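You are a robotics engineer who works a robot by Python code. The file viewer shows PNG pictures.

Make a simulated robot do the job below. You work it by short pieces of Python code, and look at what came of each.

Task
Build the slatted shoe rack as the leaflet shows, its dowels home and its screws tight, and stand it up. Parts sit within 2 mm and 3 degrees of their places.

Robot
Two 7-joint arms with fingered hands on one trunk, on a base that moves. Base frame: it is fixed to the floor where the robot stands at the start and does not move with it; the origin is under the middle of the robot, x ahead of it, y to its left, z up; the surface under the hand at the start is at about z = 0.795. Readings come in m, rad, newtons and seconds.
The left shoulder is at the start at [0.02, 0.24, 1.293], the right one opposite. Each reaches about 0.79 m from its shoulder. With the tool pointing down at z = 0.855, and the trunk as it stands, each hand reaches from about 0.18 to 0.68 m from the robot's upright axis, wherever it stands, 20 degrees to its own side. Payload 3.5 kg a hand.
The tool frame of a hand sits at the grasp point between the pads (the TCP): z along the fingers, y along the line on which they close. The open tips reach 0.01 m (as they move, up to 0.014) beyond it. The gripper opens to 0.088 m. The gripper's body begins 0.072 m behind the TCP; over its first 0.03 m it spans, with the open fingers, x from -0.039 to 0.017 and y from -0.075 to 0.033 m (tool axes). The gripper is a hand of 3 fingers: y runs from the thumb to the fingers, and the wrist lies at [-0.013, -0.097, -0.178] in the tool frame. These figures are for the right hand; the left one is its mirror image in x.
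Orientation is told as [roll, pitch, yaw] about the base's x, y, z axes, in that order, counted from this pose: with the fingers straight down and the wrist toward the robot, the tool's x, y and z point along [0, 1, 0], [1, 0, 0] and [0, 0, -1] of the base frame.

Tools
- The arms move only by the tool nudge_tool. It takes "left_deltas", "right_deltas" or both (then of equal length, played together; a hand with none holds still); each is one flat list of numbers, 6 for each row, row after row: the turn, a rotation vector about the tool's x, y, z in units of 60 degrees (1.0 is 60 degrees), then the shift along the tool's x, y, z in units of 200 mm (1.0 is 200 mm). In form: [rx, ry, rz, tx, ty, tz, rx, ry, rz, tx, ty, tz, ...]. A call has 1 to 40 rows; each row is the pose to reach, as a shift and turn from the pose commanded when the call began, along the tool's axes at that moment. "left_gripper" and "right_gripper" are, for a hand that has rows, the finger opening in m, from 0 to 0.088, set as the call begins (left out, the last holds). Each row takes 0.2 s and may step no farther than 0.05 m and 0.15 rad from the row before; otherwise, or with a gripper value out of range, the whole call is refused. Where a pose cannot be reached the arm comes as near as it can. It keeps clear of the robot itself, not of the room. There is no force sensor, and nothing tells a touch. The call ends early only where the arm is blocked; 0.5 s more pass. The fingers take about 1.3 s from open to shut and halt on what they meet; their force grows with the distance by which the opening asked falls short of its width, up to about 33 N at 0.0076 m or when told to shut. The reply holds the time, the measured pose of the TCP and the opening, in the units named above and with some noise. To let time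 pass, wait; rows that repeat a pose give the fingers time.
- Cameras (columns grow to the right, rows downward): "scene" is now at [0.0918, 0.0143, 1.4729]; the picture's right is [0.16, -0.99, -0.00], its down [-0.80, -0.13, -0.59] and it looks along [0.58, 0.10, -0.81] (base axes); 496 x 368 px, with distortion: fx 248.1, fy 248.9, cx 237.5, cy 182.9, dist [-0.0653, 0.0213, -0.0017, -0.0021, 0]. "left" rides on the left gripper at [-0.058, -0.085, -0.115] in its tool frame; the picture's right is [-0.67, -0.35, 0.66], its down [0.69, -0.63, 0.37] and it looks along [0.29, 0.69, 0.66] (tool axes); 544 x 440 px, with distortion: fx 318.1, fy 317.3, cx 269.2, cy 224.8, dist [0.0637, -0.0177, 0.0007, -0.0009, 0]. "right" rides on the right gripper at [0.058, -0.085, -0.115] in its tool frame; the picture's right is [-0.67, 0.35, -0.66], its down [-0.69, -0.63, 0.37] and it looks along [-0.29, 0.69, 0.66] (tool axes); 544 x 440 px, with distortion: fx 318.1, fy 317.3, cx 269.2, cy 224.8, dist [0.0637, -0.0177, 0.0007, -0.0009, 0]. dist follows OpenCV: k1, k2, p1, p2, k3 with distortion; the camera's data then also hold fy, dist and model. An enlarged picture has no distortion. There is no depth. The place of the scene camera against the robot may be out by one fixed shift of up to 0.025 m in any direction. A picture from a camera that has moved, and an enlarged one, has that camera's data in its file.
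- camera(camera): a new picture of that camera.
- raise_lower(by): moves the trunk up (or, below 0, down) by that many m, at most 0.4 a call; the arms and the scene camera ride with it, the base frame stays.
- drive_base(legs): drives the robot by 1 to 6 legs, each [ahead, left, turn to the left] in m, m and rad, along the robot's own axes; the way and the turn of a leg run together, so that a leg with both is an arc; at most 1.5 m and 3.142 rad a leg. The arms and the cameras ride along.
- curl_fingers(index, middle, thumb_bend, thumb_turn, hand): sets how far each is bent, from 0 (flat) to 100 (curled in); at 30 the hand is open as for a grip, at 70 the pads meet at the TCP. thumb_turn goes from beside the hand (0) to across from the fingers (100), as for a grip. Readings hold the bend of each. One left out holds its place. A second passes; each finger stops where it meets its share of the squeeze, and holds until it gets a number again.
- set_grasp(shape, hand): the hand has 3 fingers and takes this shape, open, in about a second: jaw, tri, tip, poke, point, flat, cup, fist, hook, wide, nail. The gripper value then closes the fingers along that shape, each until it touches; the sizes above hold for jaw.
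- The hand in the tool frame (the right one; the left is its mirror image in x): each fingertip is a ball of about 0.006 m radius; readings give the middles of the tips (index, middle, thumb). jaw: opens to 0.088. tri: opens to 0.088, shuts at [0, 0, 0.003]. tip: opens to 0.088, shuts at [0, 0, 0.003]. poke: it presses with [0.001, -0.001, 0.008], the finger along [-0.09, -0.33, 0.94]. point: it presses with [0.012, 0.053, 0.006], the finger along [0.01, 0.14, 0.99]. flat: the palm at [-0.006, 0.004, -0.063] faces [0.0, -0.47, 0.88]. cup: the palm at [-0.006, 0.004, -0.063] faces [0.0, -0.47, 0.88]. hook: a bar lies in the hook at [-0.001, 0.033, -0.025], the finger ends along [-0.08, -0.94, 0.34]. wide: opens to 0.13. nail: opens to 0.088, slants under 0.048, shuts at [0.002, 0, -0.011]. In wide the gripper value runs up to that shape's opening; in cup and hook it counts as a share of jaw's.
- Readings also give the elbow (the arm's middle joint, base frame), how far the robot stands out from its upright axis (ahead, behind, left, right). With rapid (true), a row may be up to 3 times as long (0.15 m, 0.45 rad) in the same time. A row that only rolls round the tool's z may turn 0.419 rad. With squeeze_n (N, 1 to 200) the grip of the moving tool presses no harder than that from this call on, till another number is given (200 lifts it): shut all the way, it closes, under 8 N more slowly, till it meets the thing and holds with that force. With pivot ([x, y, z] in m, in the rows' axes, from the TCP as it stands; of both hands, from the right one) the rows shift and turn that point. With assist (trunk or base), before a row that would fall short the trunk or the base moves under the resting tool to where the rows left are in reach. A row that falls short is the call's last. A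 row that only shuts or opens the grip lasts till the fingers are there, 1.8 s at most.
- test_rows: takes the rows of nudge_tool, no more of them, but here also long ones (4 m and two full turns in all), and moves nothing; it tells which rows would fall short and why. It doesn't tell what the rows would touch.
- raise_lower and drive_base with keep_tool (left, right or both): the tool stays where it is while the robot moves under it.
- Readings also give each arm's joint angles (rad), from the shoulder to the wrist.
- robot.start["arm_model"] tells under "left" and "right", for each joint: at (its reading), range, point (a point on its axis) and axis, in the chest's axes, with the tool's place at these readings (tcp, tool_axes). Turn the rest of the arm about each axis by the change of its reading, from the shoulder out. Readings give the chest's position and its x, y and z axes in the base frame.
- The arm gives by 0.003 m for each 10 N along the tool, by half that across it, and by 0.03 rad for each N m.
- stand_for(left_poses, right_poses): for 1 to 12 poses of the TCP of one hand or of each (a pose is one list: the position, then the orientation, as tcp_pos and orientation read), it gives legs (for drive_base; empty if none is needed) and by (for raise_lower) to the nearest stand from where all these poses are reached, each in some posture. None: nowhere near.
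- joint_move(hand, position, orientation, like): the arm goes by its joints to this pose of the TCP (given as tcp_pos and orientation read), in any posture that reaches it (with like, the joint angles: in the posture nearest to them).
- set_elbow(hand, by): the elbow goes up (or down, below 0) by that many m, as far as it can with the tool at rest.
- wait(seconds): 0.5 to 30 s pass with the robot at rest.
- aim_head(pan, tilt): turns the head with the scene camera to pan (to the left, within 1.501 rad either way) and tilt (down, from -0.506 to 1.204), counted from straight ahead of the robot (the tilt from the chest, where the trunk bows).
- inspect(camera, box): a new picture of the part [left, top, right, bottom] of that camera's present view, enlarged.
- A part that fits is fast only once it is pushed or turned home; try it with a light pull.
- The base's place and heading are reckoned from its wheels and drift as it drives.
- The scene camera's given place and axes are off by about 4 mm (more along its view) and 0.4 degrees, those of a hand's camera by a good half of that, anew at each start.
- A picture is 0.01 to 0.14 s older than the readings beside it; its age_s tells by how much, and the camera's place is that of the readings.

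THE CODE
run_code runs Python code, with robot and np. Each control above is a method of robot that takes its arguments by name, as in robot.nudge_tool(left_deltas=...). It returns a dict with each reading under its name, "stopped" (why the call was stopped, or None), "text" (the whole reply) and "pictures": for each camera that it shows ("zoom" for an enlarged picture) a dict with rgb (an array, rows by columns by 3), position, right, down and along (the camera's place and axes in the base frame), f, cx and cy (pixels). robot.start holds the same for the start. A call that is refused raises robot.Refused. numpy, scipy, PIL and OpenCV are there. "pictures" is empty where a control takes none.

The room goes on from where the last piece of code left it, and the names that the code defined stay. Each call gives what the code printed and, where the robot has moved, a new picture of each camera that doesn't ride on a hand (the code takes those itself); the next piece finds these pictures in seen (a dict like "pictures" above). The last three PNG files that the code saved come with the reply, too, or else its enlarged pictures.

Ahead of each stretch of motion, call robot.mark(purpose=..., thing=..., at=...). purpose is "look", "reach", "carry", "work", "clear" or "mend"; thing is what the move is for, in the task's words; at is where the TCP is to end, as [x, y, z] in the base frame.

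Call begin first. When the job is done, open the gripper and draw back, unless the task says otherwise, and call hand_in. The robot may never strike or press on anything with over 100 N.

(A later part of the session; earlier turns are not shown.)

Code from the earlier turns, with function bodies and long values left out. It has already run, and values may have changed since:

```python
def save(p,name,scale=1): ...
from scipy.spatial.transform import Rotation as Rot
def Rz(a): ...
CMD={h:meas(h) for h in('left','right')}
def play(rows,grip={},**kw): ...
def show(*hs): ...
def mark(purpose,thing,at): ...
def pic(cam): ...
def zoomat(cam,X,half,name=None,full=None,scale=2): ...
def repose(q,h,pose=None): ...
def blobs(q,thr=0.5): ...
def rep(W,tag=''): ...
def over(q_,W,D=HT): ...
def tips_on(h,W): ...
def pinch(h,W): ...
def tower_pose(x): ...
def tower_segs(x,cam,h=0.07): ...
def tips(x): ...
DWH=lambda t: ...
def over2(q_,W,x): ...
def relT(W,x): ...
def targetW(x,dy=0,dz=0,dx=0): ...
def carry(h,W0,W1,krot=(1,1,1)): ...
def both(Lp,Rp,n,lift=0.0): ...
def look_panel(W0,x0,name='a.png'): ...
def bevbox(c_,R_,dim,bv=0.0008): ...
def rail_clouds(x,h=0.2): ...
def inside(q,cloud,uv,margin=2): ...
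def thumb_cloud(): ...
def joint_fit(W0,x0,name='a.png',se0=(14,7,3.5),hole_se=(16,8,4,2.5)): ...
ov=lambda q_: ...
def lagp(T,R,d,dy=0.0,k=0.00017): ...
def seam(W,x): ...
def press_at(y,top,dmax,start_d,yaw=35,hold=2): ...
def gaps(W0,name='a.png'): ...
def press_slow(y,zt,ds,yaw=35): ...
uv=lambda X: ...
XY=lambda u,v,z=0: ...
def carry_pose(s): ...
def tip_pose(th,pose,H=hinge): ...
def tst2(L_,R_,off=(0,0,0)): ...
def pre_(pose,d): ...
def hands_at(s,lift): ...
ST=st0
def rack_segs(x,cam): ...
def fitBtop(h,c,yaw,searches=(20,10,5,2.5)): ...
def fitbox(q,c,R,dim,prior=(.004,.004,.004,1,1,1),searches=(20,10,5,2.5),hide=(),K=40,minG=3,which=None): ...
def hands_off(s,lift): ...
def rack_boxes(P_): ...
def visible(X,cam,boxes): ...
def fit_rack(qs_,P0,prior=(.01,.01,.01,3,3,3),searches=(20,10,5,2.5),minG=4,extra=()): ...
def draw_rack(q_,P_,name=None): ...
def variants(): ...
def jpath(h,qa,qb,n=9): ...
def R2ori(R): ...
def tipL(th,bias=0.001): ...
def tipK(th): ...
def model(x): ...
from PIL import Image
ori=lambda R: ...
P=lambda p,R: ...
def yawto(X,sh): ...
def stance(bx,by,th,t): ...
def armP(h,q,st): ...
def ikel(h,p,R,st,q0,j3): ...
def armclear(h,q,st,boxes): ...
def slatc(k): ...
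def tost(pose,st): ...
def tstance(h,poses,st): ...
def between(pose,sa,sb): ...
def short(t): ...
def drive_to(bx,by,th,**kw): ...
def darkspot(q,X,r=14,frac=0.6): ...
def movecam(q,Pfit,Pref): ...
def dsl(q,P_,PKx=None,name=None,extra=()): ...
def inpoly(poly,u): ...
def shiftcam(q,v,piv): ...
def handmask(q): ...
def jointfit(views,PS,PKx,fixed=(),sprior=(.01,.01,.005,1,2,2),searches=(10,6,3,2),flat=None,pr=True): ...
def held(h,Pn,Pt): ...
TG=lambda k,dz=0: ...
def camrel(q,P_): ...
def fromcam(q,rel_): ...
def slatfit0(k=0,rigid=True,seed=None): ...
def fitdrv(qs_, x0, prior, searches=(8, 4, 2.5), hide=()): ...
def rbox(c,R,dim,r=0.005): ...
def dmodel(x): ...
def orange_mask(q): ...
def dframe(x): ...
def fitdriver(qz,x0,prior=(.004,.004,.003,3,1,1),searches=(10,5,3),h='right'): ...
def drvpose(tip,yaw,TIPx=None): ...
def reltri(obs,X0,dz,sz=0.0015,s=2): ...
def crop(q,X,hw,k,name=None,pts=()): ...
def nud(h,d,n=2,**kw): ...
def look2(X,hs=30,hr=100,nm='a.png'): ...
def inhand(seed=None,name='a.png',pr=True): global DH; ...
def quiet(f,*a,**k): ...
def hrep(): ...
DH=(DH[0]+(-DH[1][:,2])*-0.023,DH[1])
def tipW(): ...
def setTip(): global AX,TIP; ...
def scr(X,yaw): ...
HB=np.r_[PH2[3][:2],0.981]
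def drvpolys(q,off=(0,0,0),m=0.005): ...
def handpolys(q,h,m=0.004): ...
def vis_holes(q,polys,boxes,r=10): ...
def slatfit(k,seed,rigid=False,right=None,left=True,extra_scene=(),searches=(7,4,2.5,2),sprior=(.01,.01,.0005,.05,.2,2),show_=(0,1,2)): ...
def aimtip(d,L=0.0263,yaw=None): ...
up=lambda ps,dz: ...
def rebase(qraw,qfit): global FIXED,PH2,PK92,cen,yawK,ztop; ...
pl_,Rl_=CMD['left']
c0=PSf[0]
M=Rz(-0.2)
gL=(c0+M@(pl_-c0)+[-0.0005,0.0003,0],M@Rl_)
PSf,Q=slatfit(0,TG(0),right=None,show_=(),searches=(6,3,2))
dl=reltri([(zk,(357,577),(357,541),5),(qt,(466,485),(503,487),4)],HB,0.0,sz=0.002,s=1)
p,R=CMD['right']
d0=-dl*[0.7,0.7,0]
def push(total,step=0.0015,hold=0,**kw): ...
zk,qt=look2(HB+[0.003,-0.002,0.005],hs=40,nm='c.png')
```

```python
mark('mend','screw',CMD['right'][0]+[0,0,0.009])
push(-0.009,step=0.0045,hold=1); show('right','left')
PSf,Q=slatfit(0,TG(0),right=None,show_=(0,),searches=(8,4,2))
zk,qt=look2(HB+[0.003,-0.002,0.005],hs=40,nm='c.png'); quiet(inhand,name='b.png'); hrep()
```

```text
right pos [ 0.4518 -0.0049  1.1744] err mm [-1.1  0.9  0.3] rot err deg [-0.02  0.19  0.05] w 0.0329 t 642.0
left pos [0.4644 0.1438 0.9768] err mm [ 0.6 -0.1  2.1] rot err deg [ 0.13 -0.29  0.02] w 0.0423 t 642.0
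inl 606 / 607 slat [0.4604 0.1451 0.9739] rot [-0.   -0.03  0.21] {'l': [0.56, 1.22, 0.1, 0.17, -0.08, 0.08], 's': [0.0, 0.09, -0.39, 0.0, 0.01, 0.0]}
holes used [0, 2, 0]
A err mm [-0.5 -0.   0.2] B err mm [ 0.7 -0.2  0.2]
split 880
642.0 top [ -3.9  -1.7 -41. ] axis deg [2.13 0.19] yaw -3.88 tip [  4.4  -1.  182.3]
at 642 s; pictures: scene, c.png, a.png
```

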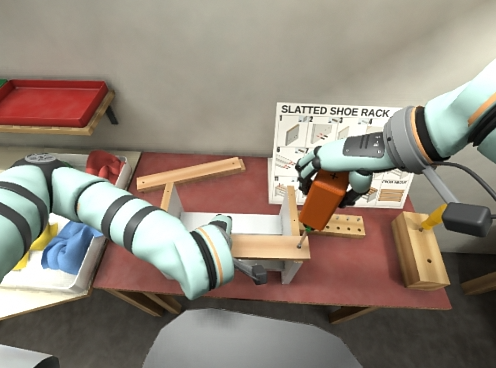

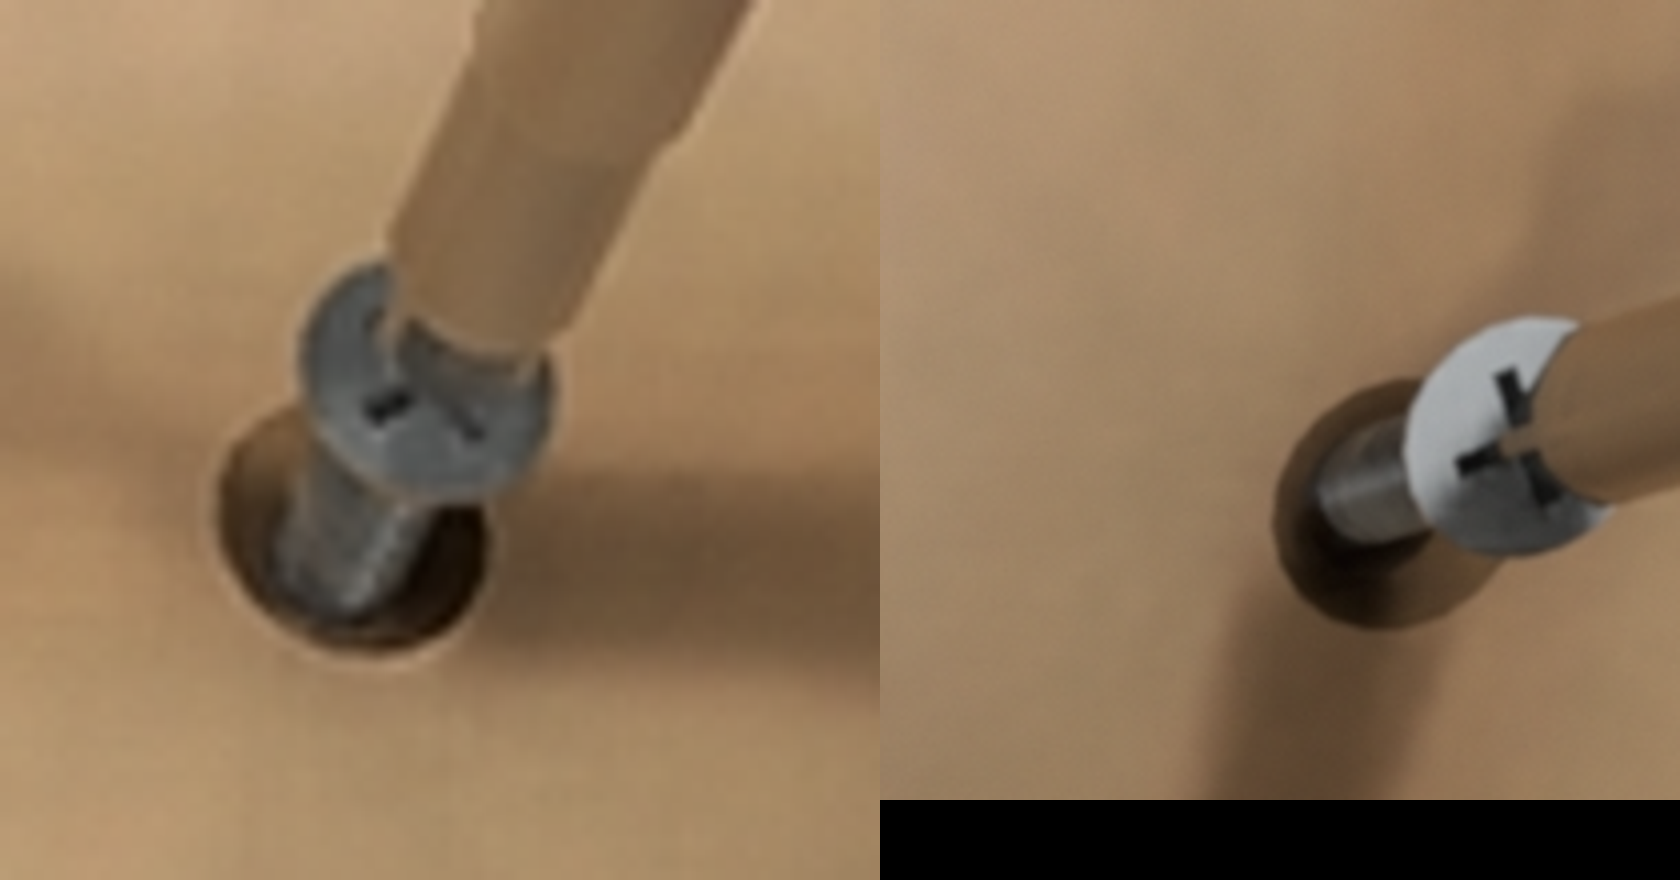

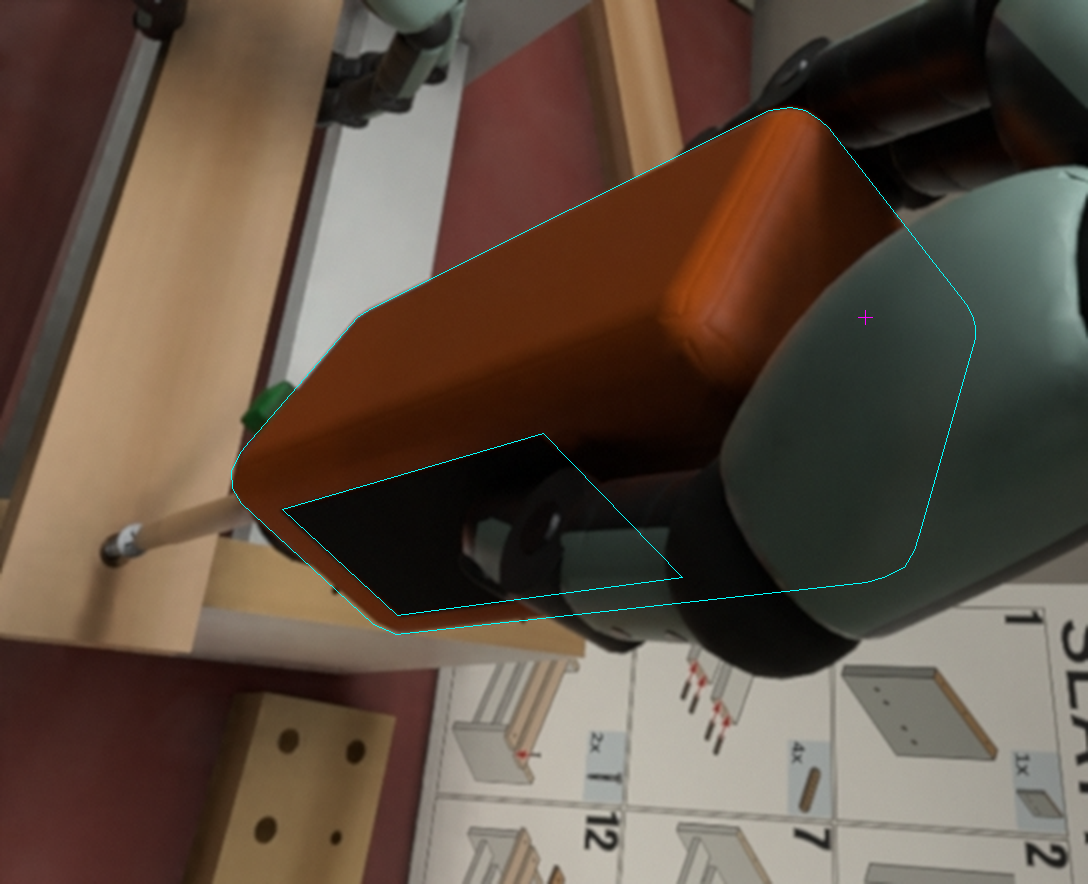

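```python
dl=reltri([(zk,(355,530),(429,378),5),(qt,(516,503),(647,437),4)],HB,0.015,sz=0.01,s=1)
p,R=CMD['right']; print('tip z',tipW()[2]-0.981,'axis world',np.round(np.degrees(R@(-DH[1][:,2]))[:2],2))
```

```text
delta mm [-0.7   0.64 14.02] res [ 0.1  0.3  0.3  0.  -0.1]
tip z 0.010803344634937706 axis world [0.49 0.  ]
at 642 s; pictures: none, as the robot has not moved
```

```python
mark('work','screw',CMD['right'][0]-[0,0,0.016])
push(0.012,step=0.002); show('right','left')
zk,qt=look2(HB+[0.003,-0.002,0.005],hs=40,nm='c.png'); quiet(inhand); hrep()
```

```text
right pos [ 0.4526 -0.0027  1.1679] err mm [-0.3  3.1  5.8] rot err deg [ 0.06 -0.12  0.16] w 0.033 t 643.6
left pos [0.4635 0.1441 0.9767] err mm [-0.3  0.2  2. ] rot err deg [ 0.13 -0.29 -0.1 ] w 0.0423 t 643.6
split 880
643.6 top [ -6.2   2.2 -39.6] axis deg [ 3.35 -2.01] yaw -1.71 tip [  6.8  -5.6 183.4]
at 645 s; pictures: scene, c.png, a.png
```

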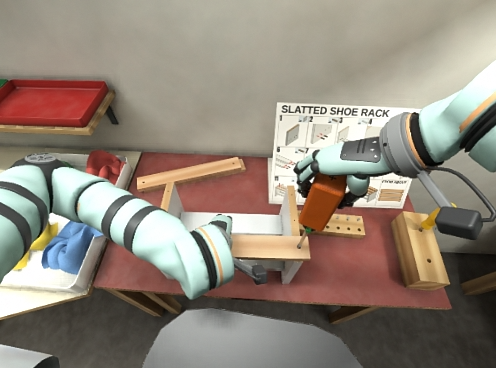

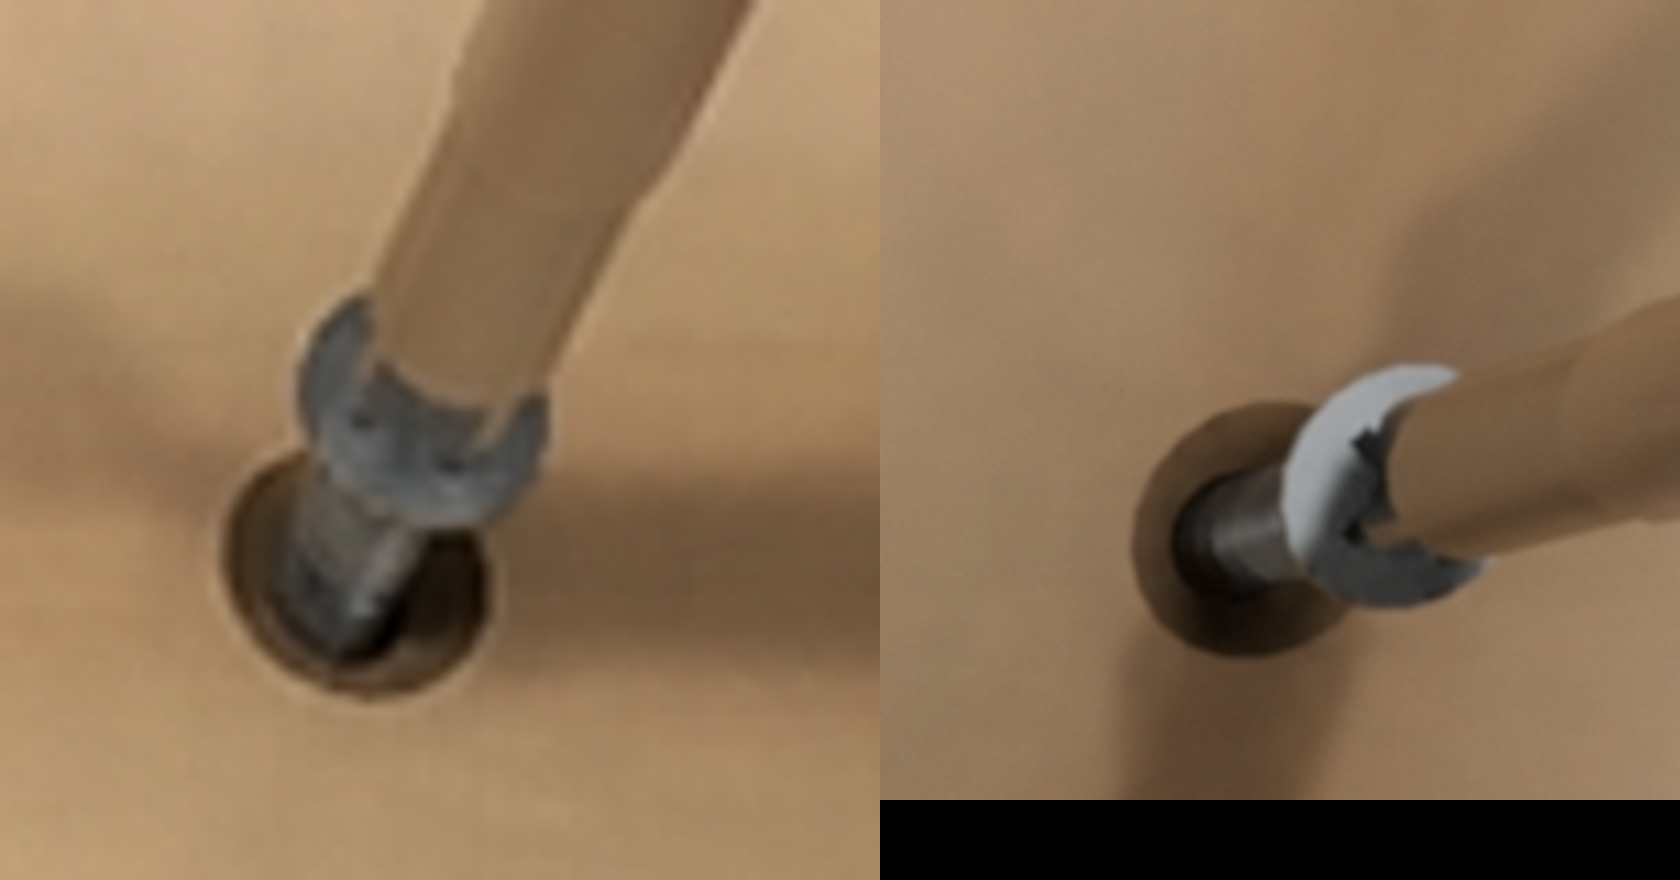

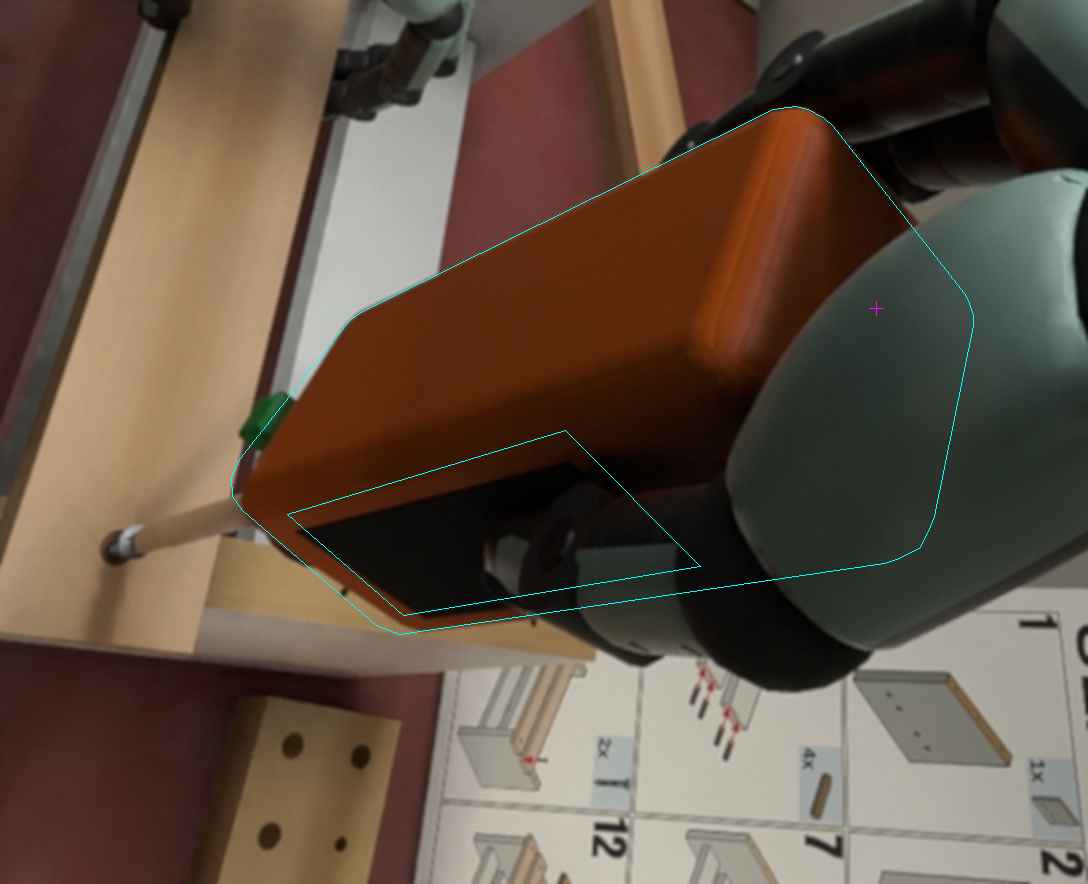

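```python
ims=[];ts=[]
for i in range(6):
    r=robot.inspect(camera='right',box=[60,300,150,373]); q=r['pictures']['zoom']; ims.append(Image.fromarray(q['rgb']).crop((60,100,420,400))); ts.append((r.get('clock'),q.get('age_s')))
print(ts); M=Image.new('RGB',(1080,600))
for i,im in enumerate(ims): M.paste(im,((i%3)*360,(i//3)*300))
M.save('b.png')
q=robot.inspect(camera='right',box=[70,180,390,439])['pictures']['zoom']; save(q,'a.png',2)
zoomat('scene',HB+[0,0,0.13],0.13,'c.png')
```

```text
[(None, 0.03), (None, 0.03), (None, 0.03), (None, 0.03), (None, 0.03), (None, 0.03)]
at 648 s; pictures: b.png, a.png, c.png
```

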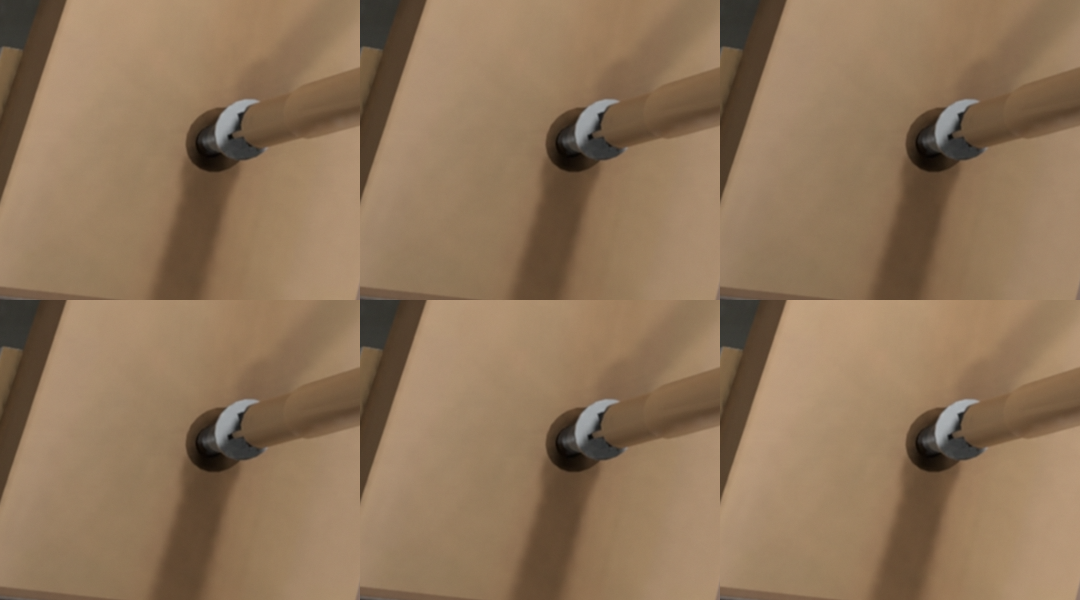

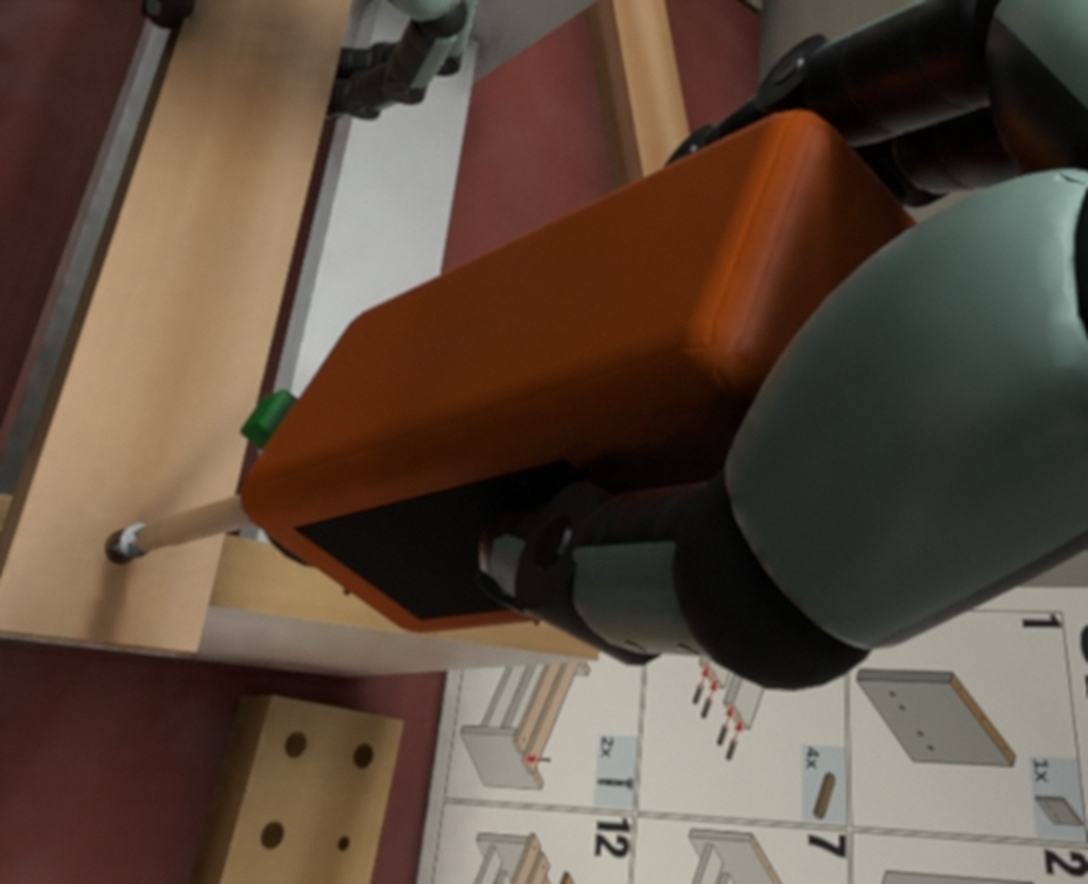

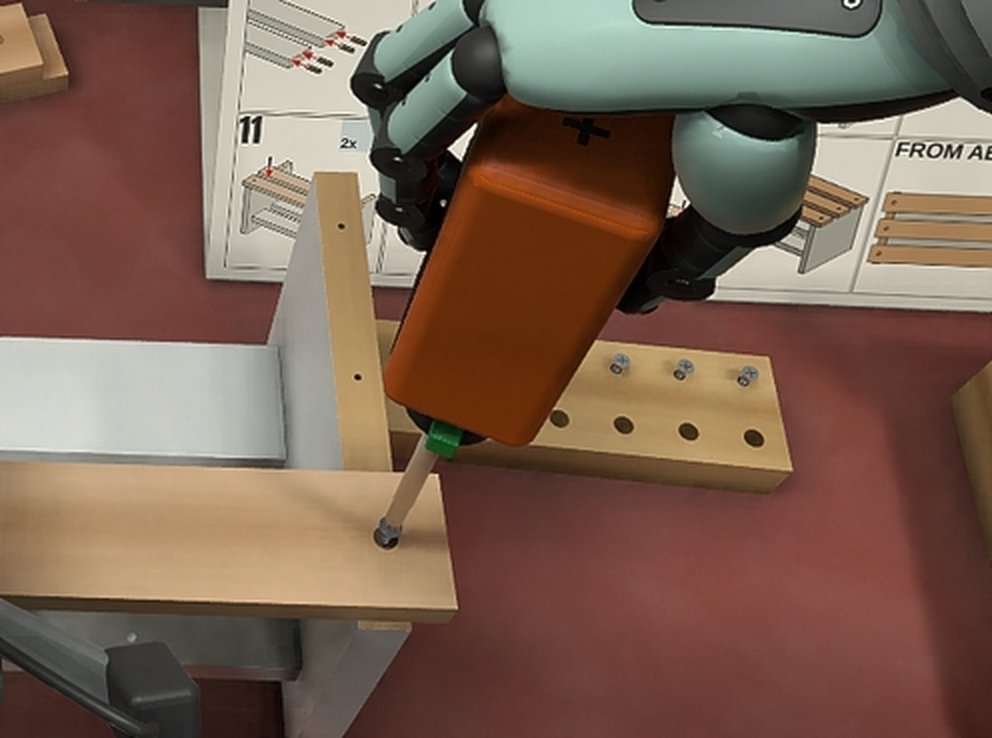

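```python
def inhand(seed=None,name='a.png',pr=True,searches=(6,3,2),prior=(.002,.002,.002,2,1.5,1.5)):
    global DH
    p,R=CMD['right']; q=robot.inspect(camera='right',box=[70,180,390,439])['pictures']['zoom']; q['cam']='right'; q=repose(q,'right')
    s=seed or DH; x_=np.r_[p+R@s[0],Rot.from_matrix(R@s[1]).as_euler('ZYX',degrees=True)]
    x=fitdriver(q,x_,prior=prior,searches=searches); c_,R_=dframe(x); DH=(R.T@(c_-p),R.T@R_)
    return q
DH=(np.array([-0.007,-0.001,-0.042]),Rot.from_rotvec([0,0,np.radians(-6)]).as_matrix()@DH[1])
inhand(searches=(14,8,4,2),prior=(.004,.004,.003,5,2,2)); hrep()
zk,qt=look2(HB+[0.003,-0.002,0.005],hs=40,nm='c.png')
```

```text
inliers [[(104, 112), (44, 44)]]
643.6 top [ -5.8  -1.1 -42.1] axis deg [ 2.75 -0.27] yaw 1.6 tip [  4.9  -2.1 181.1]
split 880
at 648 s; pictures: a.png, c.png
```

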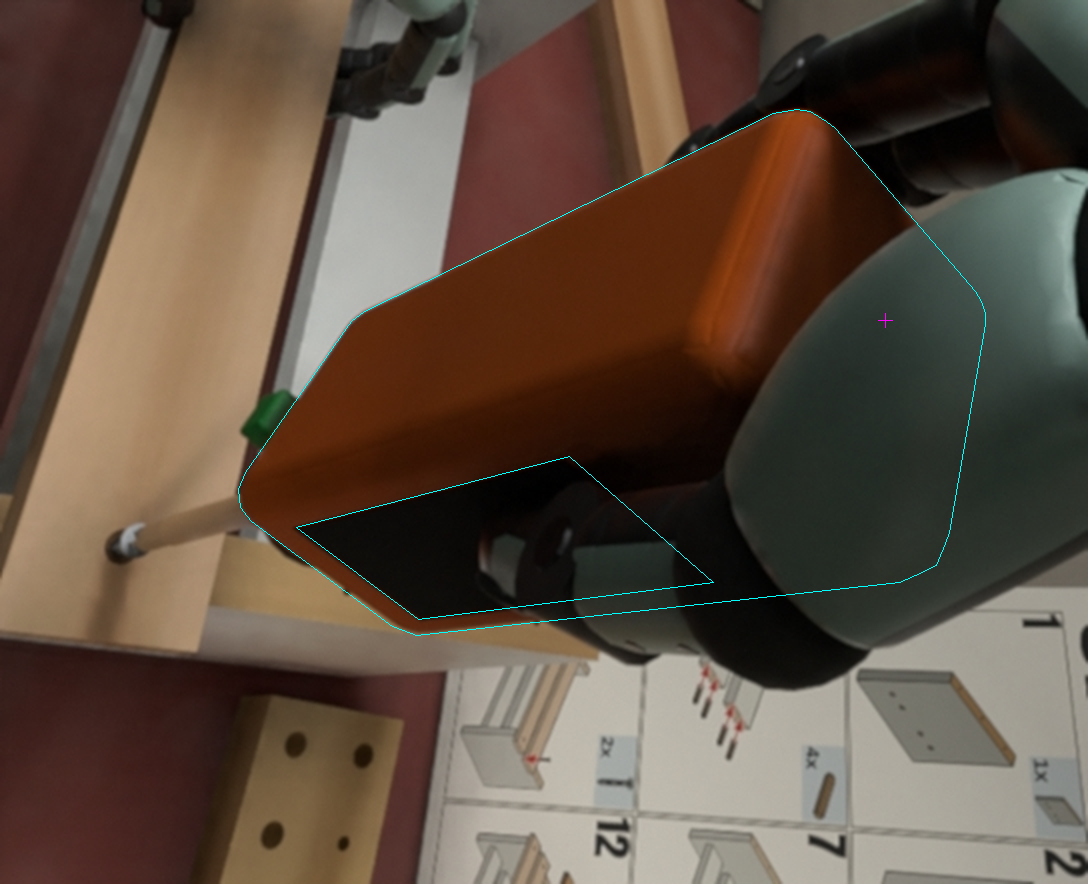

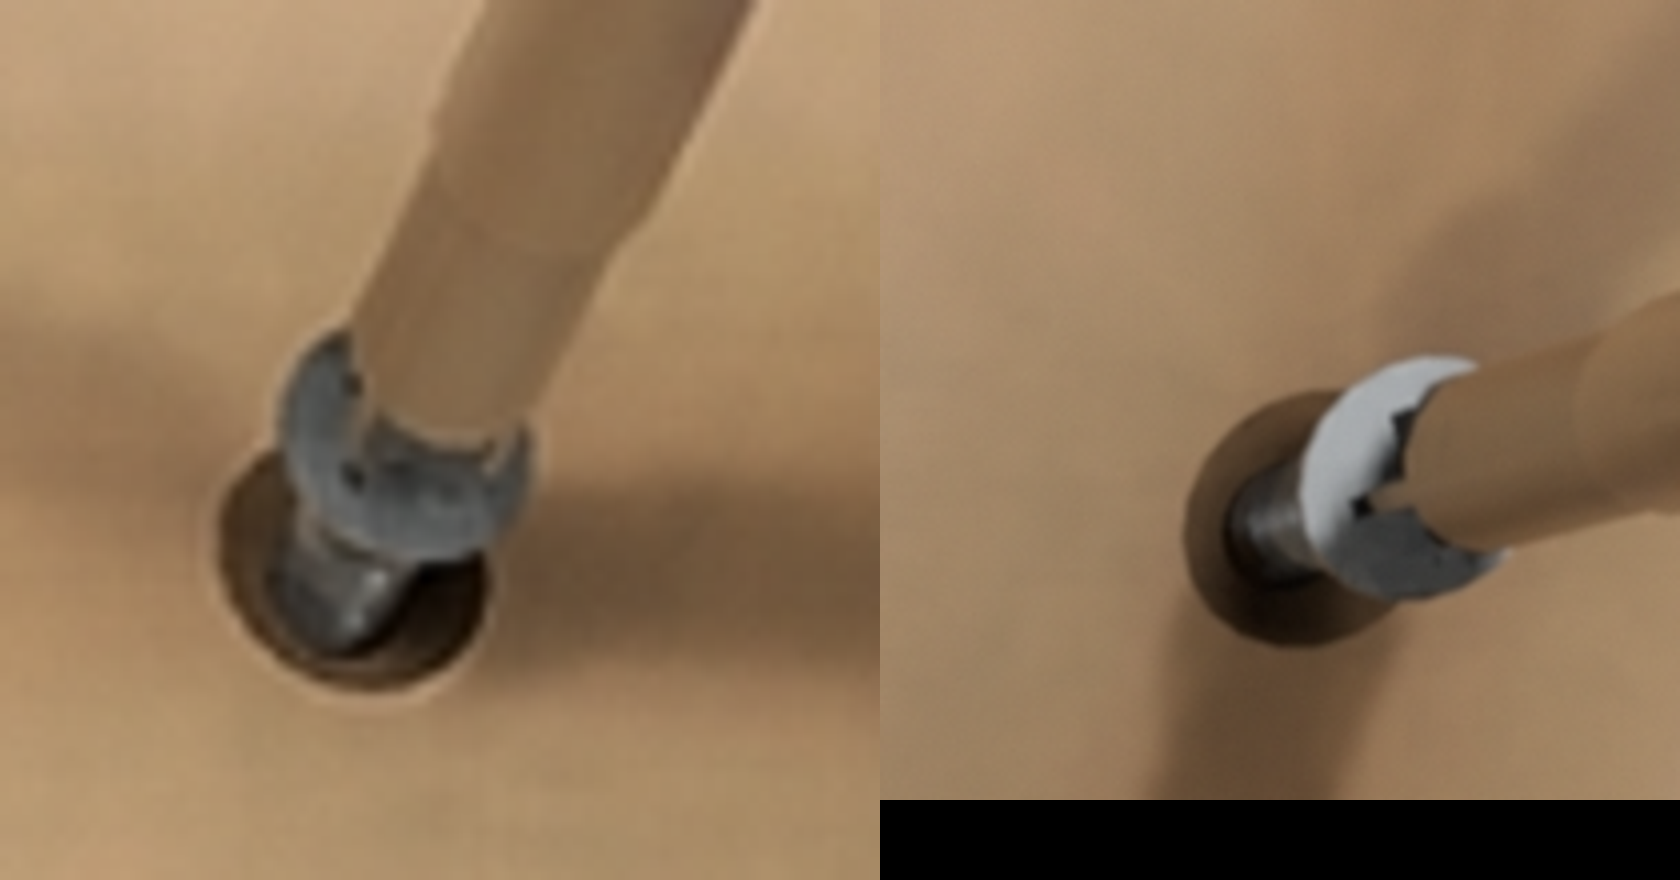

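```python
push(0.008,step=0.001); show('right'); print(ST['right_tcp_pos'][2]-0.1811+0.0025-0.981)
zk,qt=look2(HB+[0.003,-0.002,0.005],hs=40,nm='c.png')
```

```text
right pos [ 0.4517 -0.0021  1.161 ] err mm [-1.2  3.7  6.9] rot err deg [ 0.22 -0.08  0.56] w 0.033 t 649.7
0.0013999999999999568
split 880
at 650 s; pictures: scene, c.png
```

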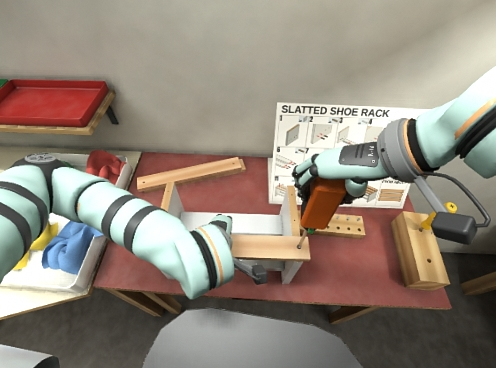

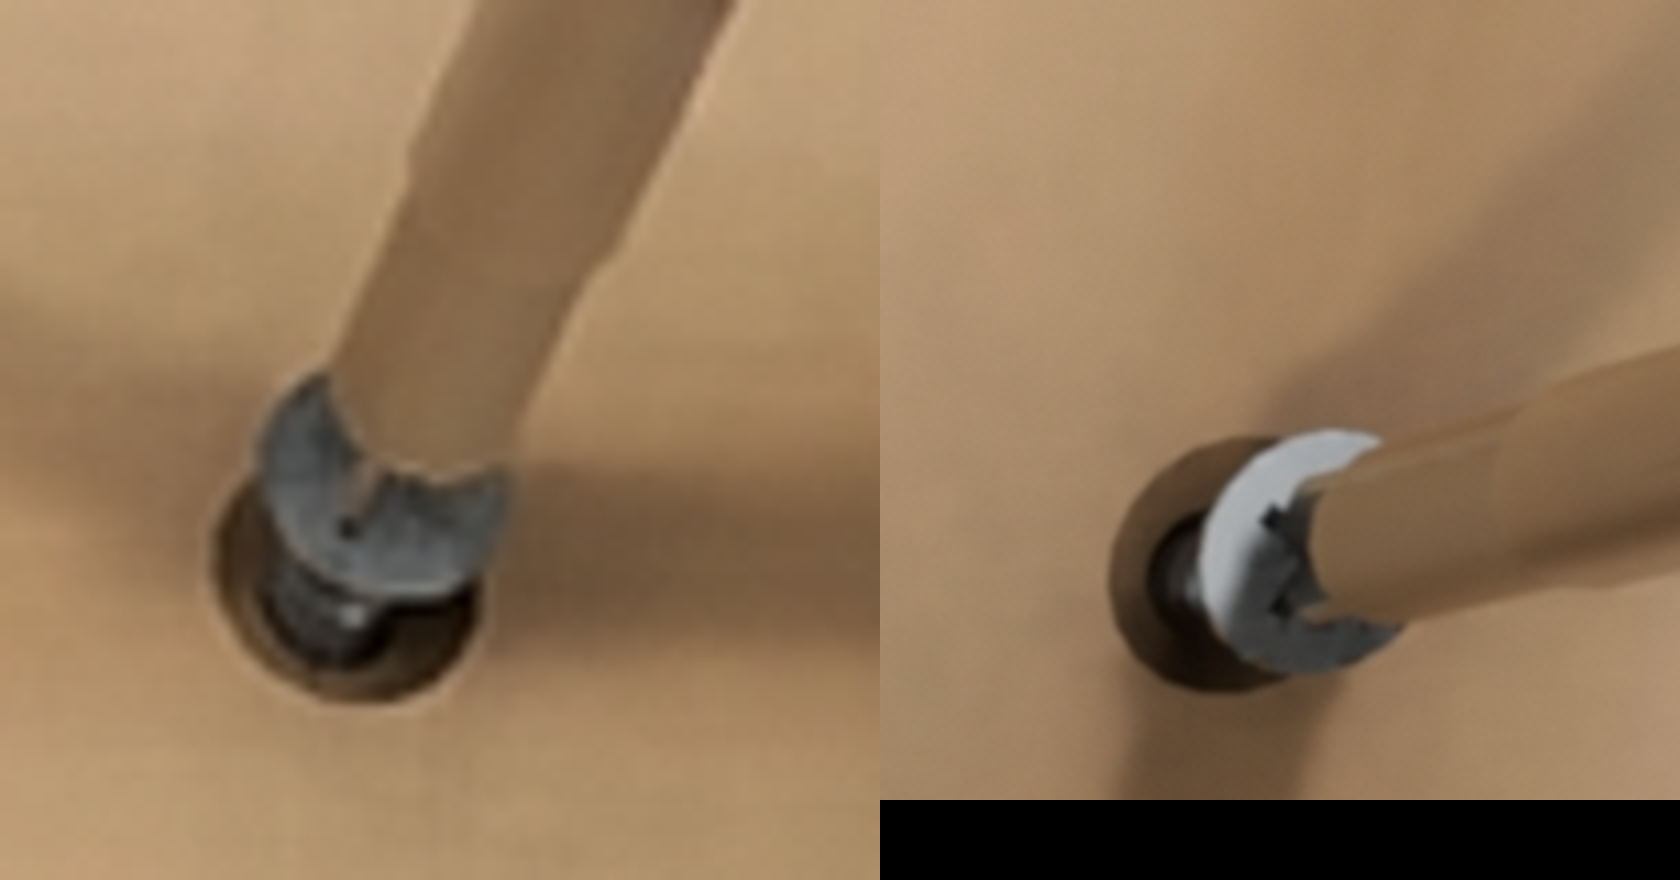

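```python
DH=(DH[0]+[0,0,-0.002],DH[1]); inhand(searches=(12,6,3,2),prior=(.004,.004,.003,5,2,2)); hrep()
zk,qt=look2(HB+[0.003,-0.002,0.005],hs=40,nm='c.png')
```

```text
inliers [[(79, 83), (28, 33)]]
649.7 top [-10.2   4.  -37.7] axis deg [ 4.75 -3.17] yaw -1.3 tip [  8.3  -8.4 184.7]
split 880
at 652 s; pictures: a.png, c.png
```

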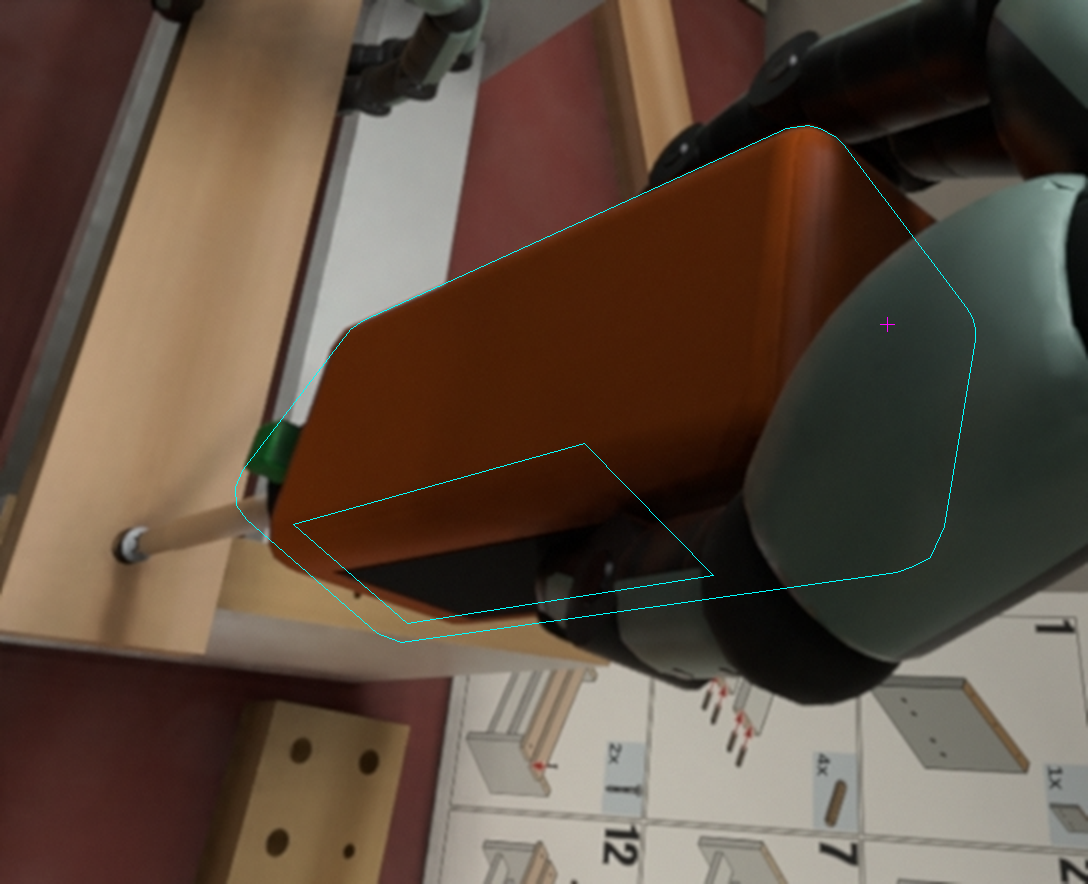

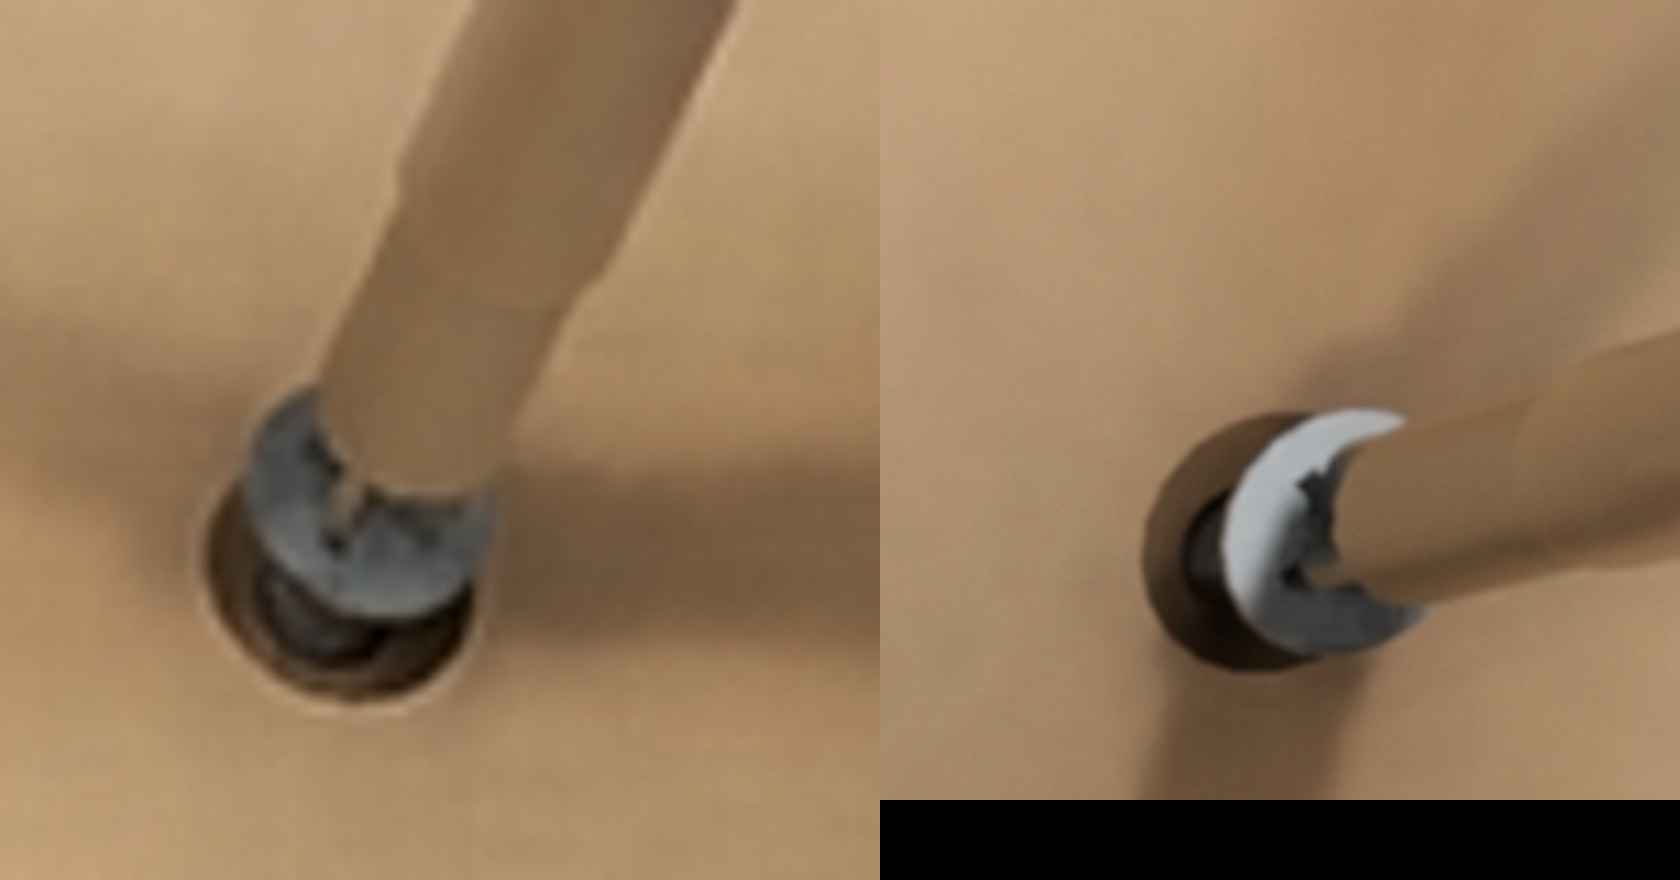

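```python
def dhpose(top,ax,yaw):
    a=np.r_[np.sin(np.radians(ax)),0]; a[2]=np.sqrt(1-a@a); z=-a; x=np.array([np.sin(np.radians(yaw)),np.cos(np.radians(yaw)),0]); x-=z*(x@z); x/=np.linalg.norm(x)
    return (np.array(top)/1000,np.c_[x,np.cross(z,x),z])
DH=dhpose([-9,-1,-44],[4,0],14); inhand(searches=(20,10,5,2),prior=(.005,.005,.004,6,2,2)); hrep()
zoomat('scene',CMD['right'][0],0.09,'c.png'); print(ST['right_fingertips'],ST['right_bend']); save(pic('left'),'b.png',2)
```

```text
inliers [[(120, 120), (29, 30)]]
649.7 top [-10.6   1.5 -42.6] axis deg [ 3.9  -1.39] yaw 16.69 tip [  4.6  -3.9 180.3]
[[0.0065, 0.0216, 0.0028], [-0.0073, 0.0281, 0.0029], [-0.0092, -0.0238, 0.0012]] [55.0, 52.0, 60.0, 100.0]
at 652 s; pictures: a.png, c.png, b.png
```

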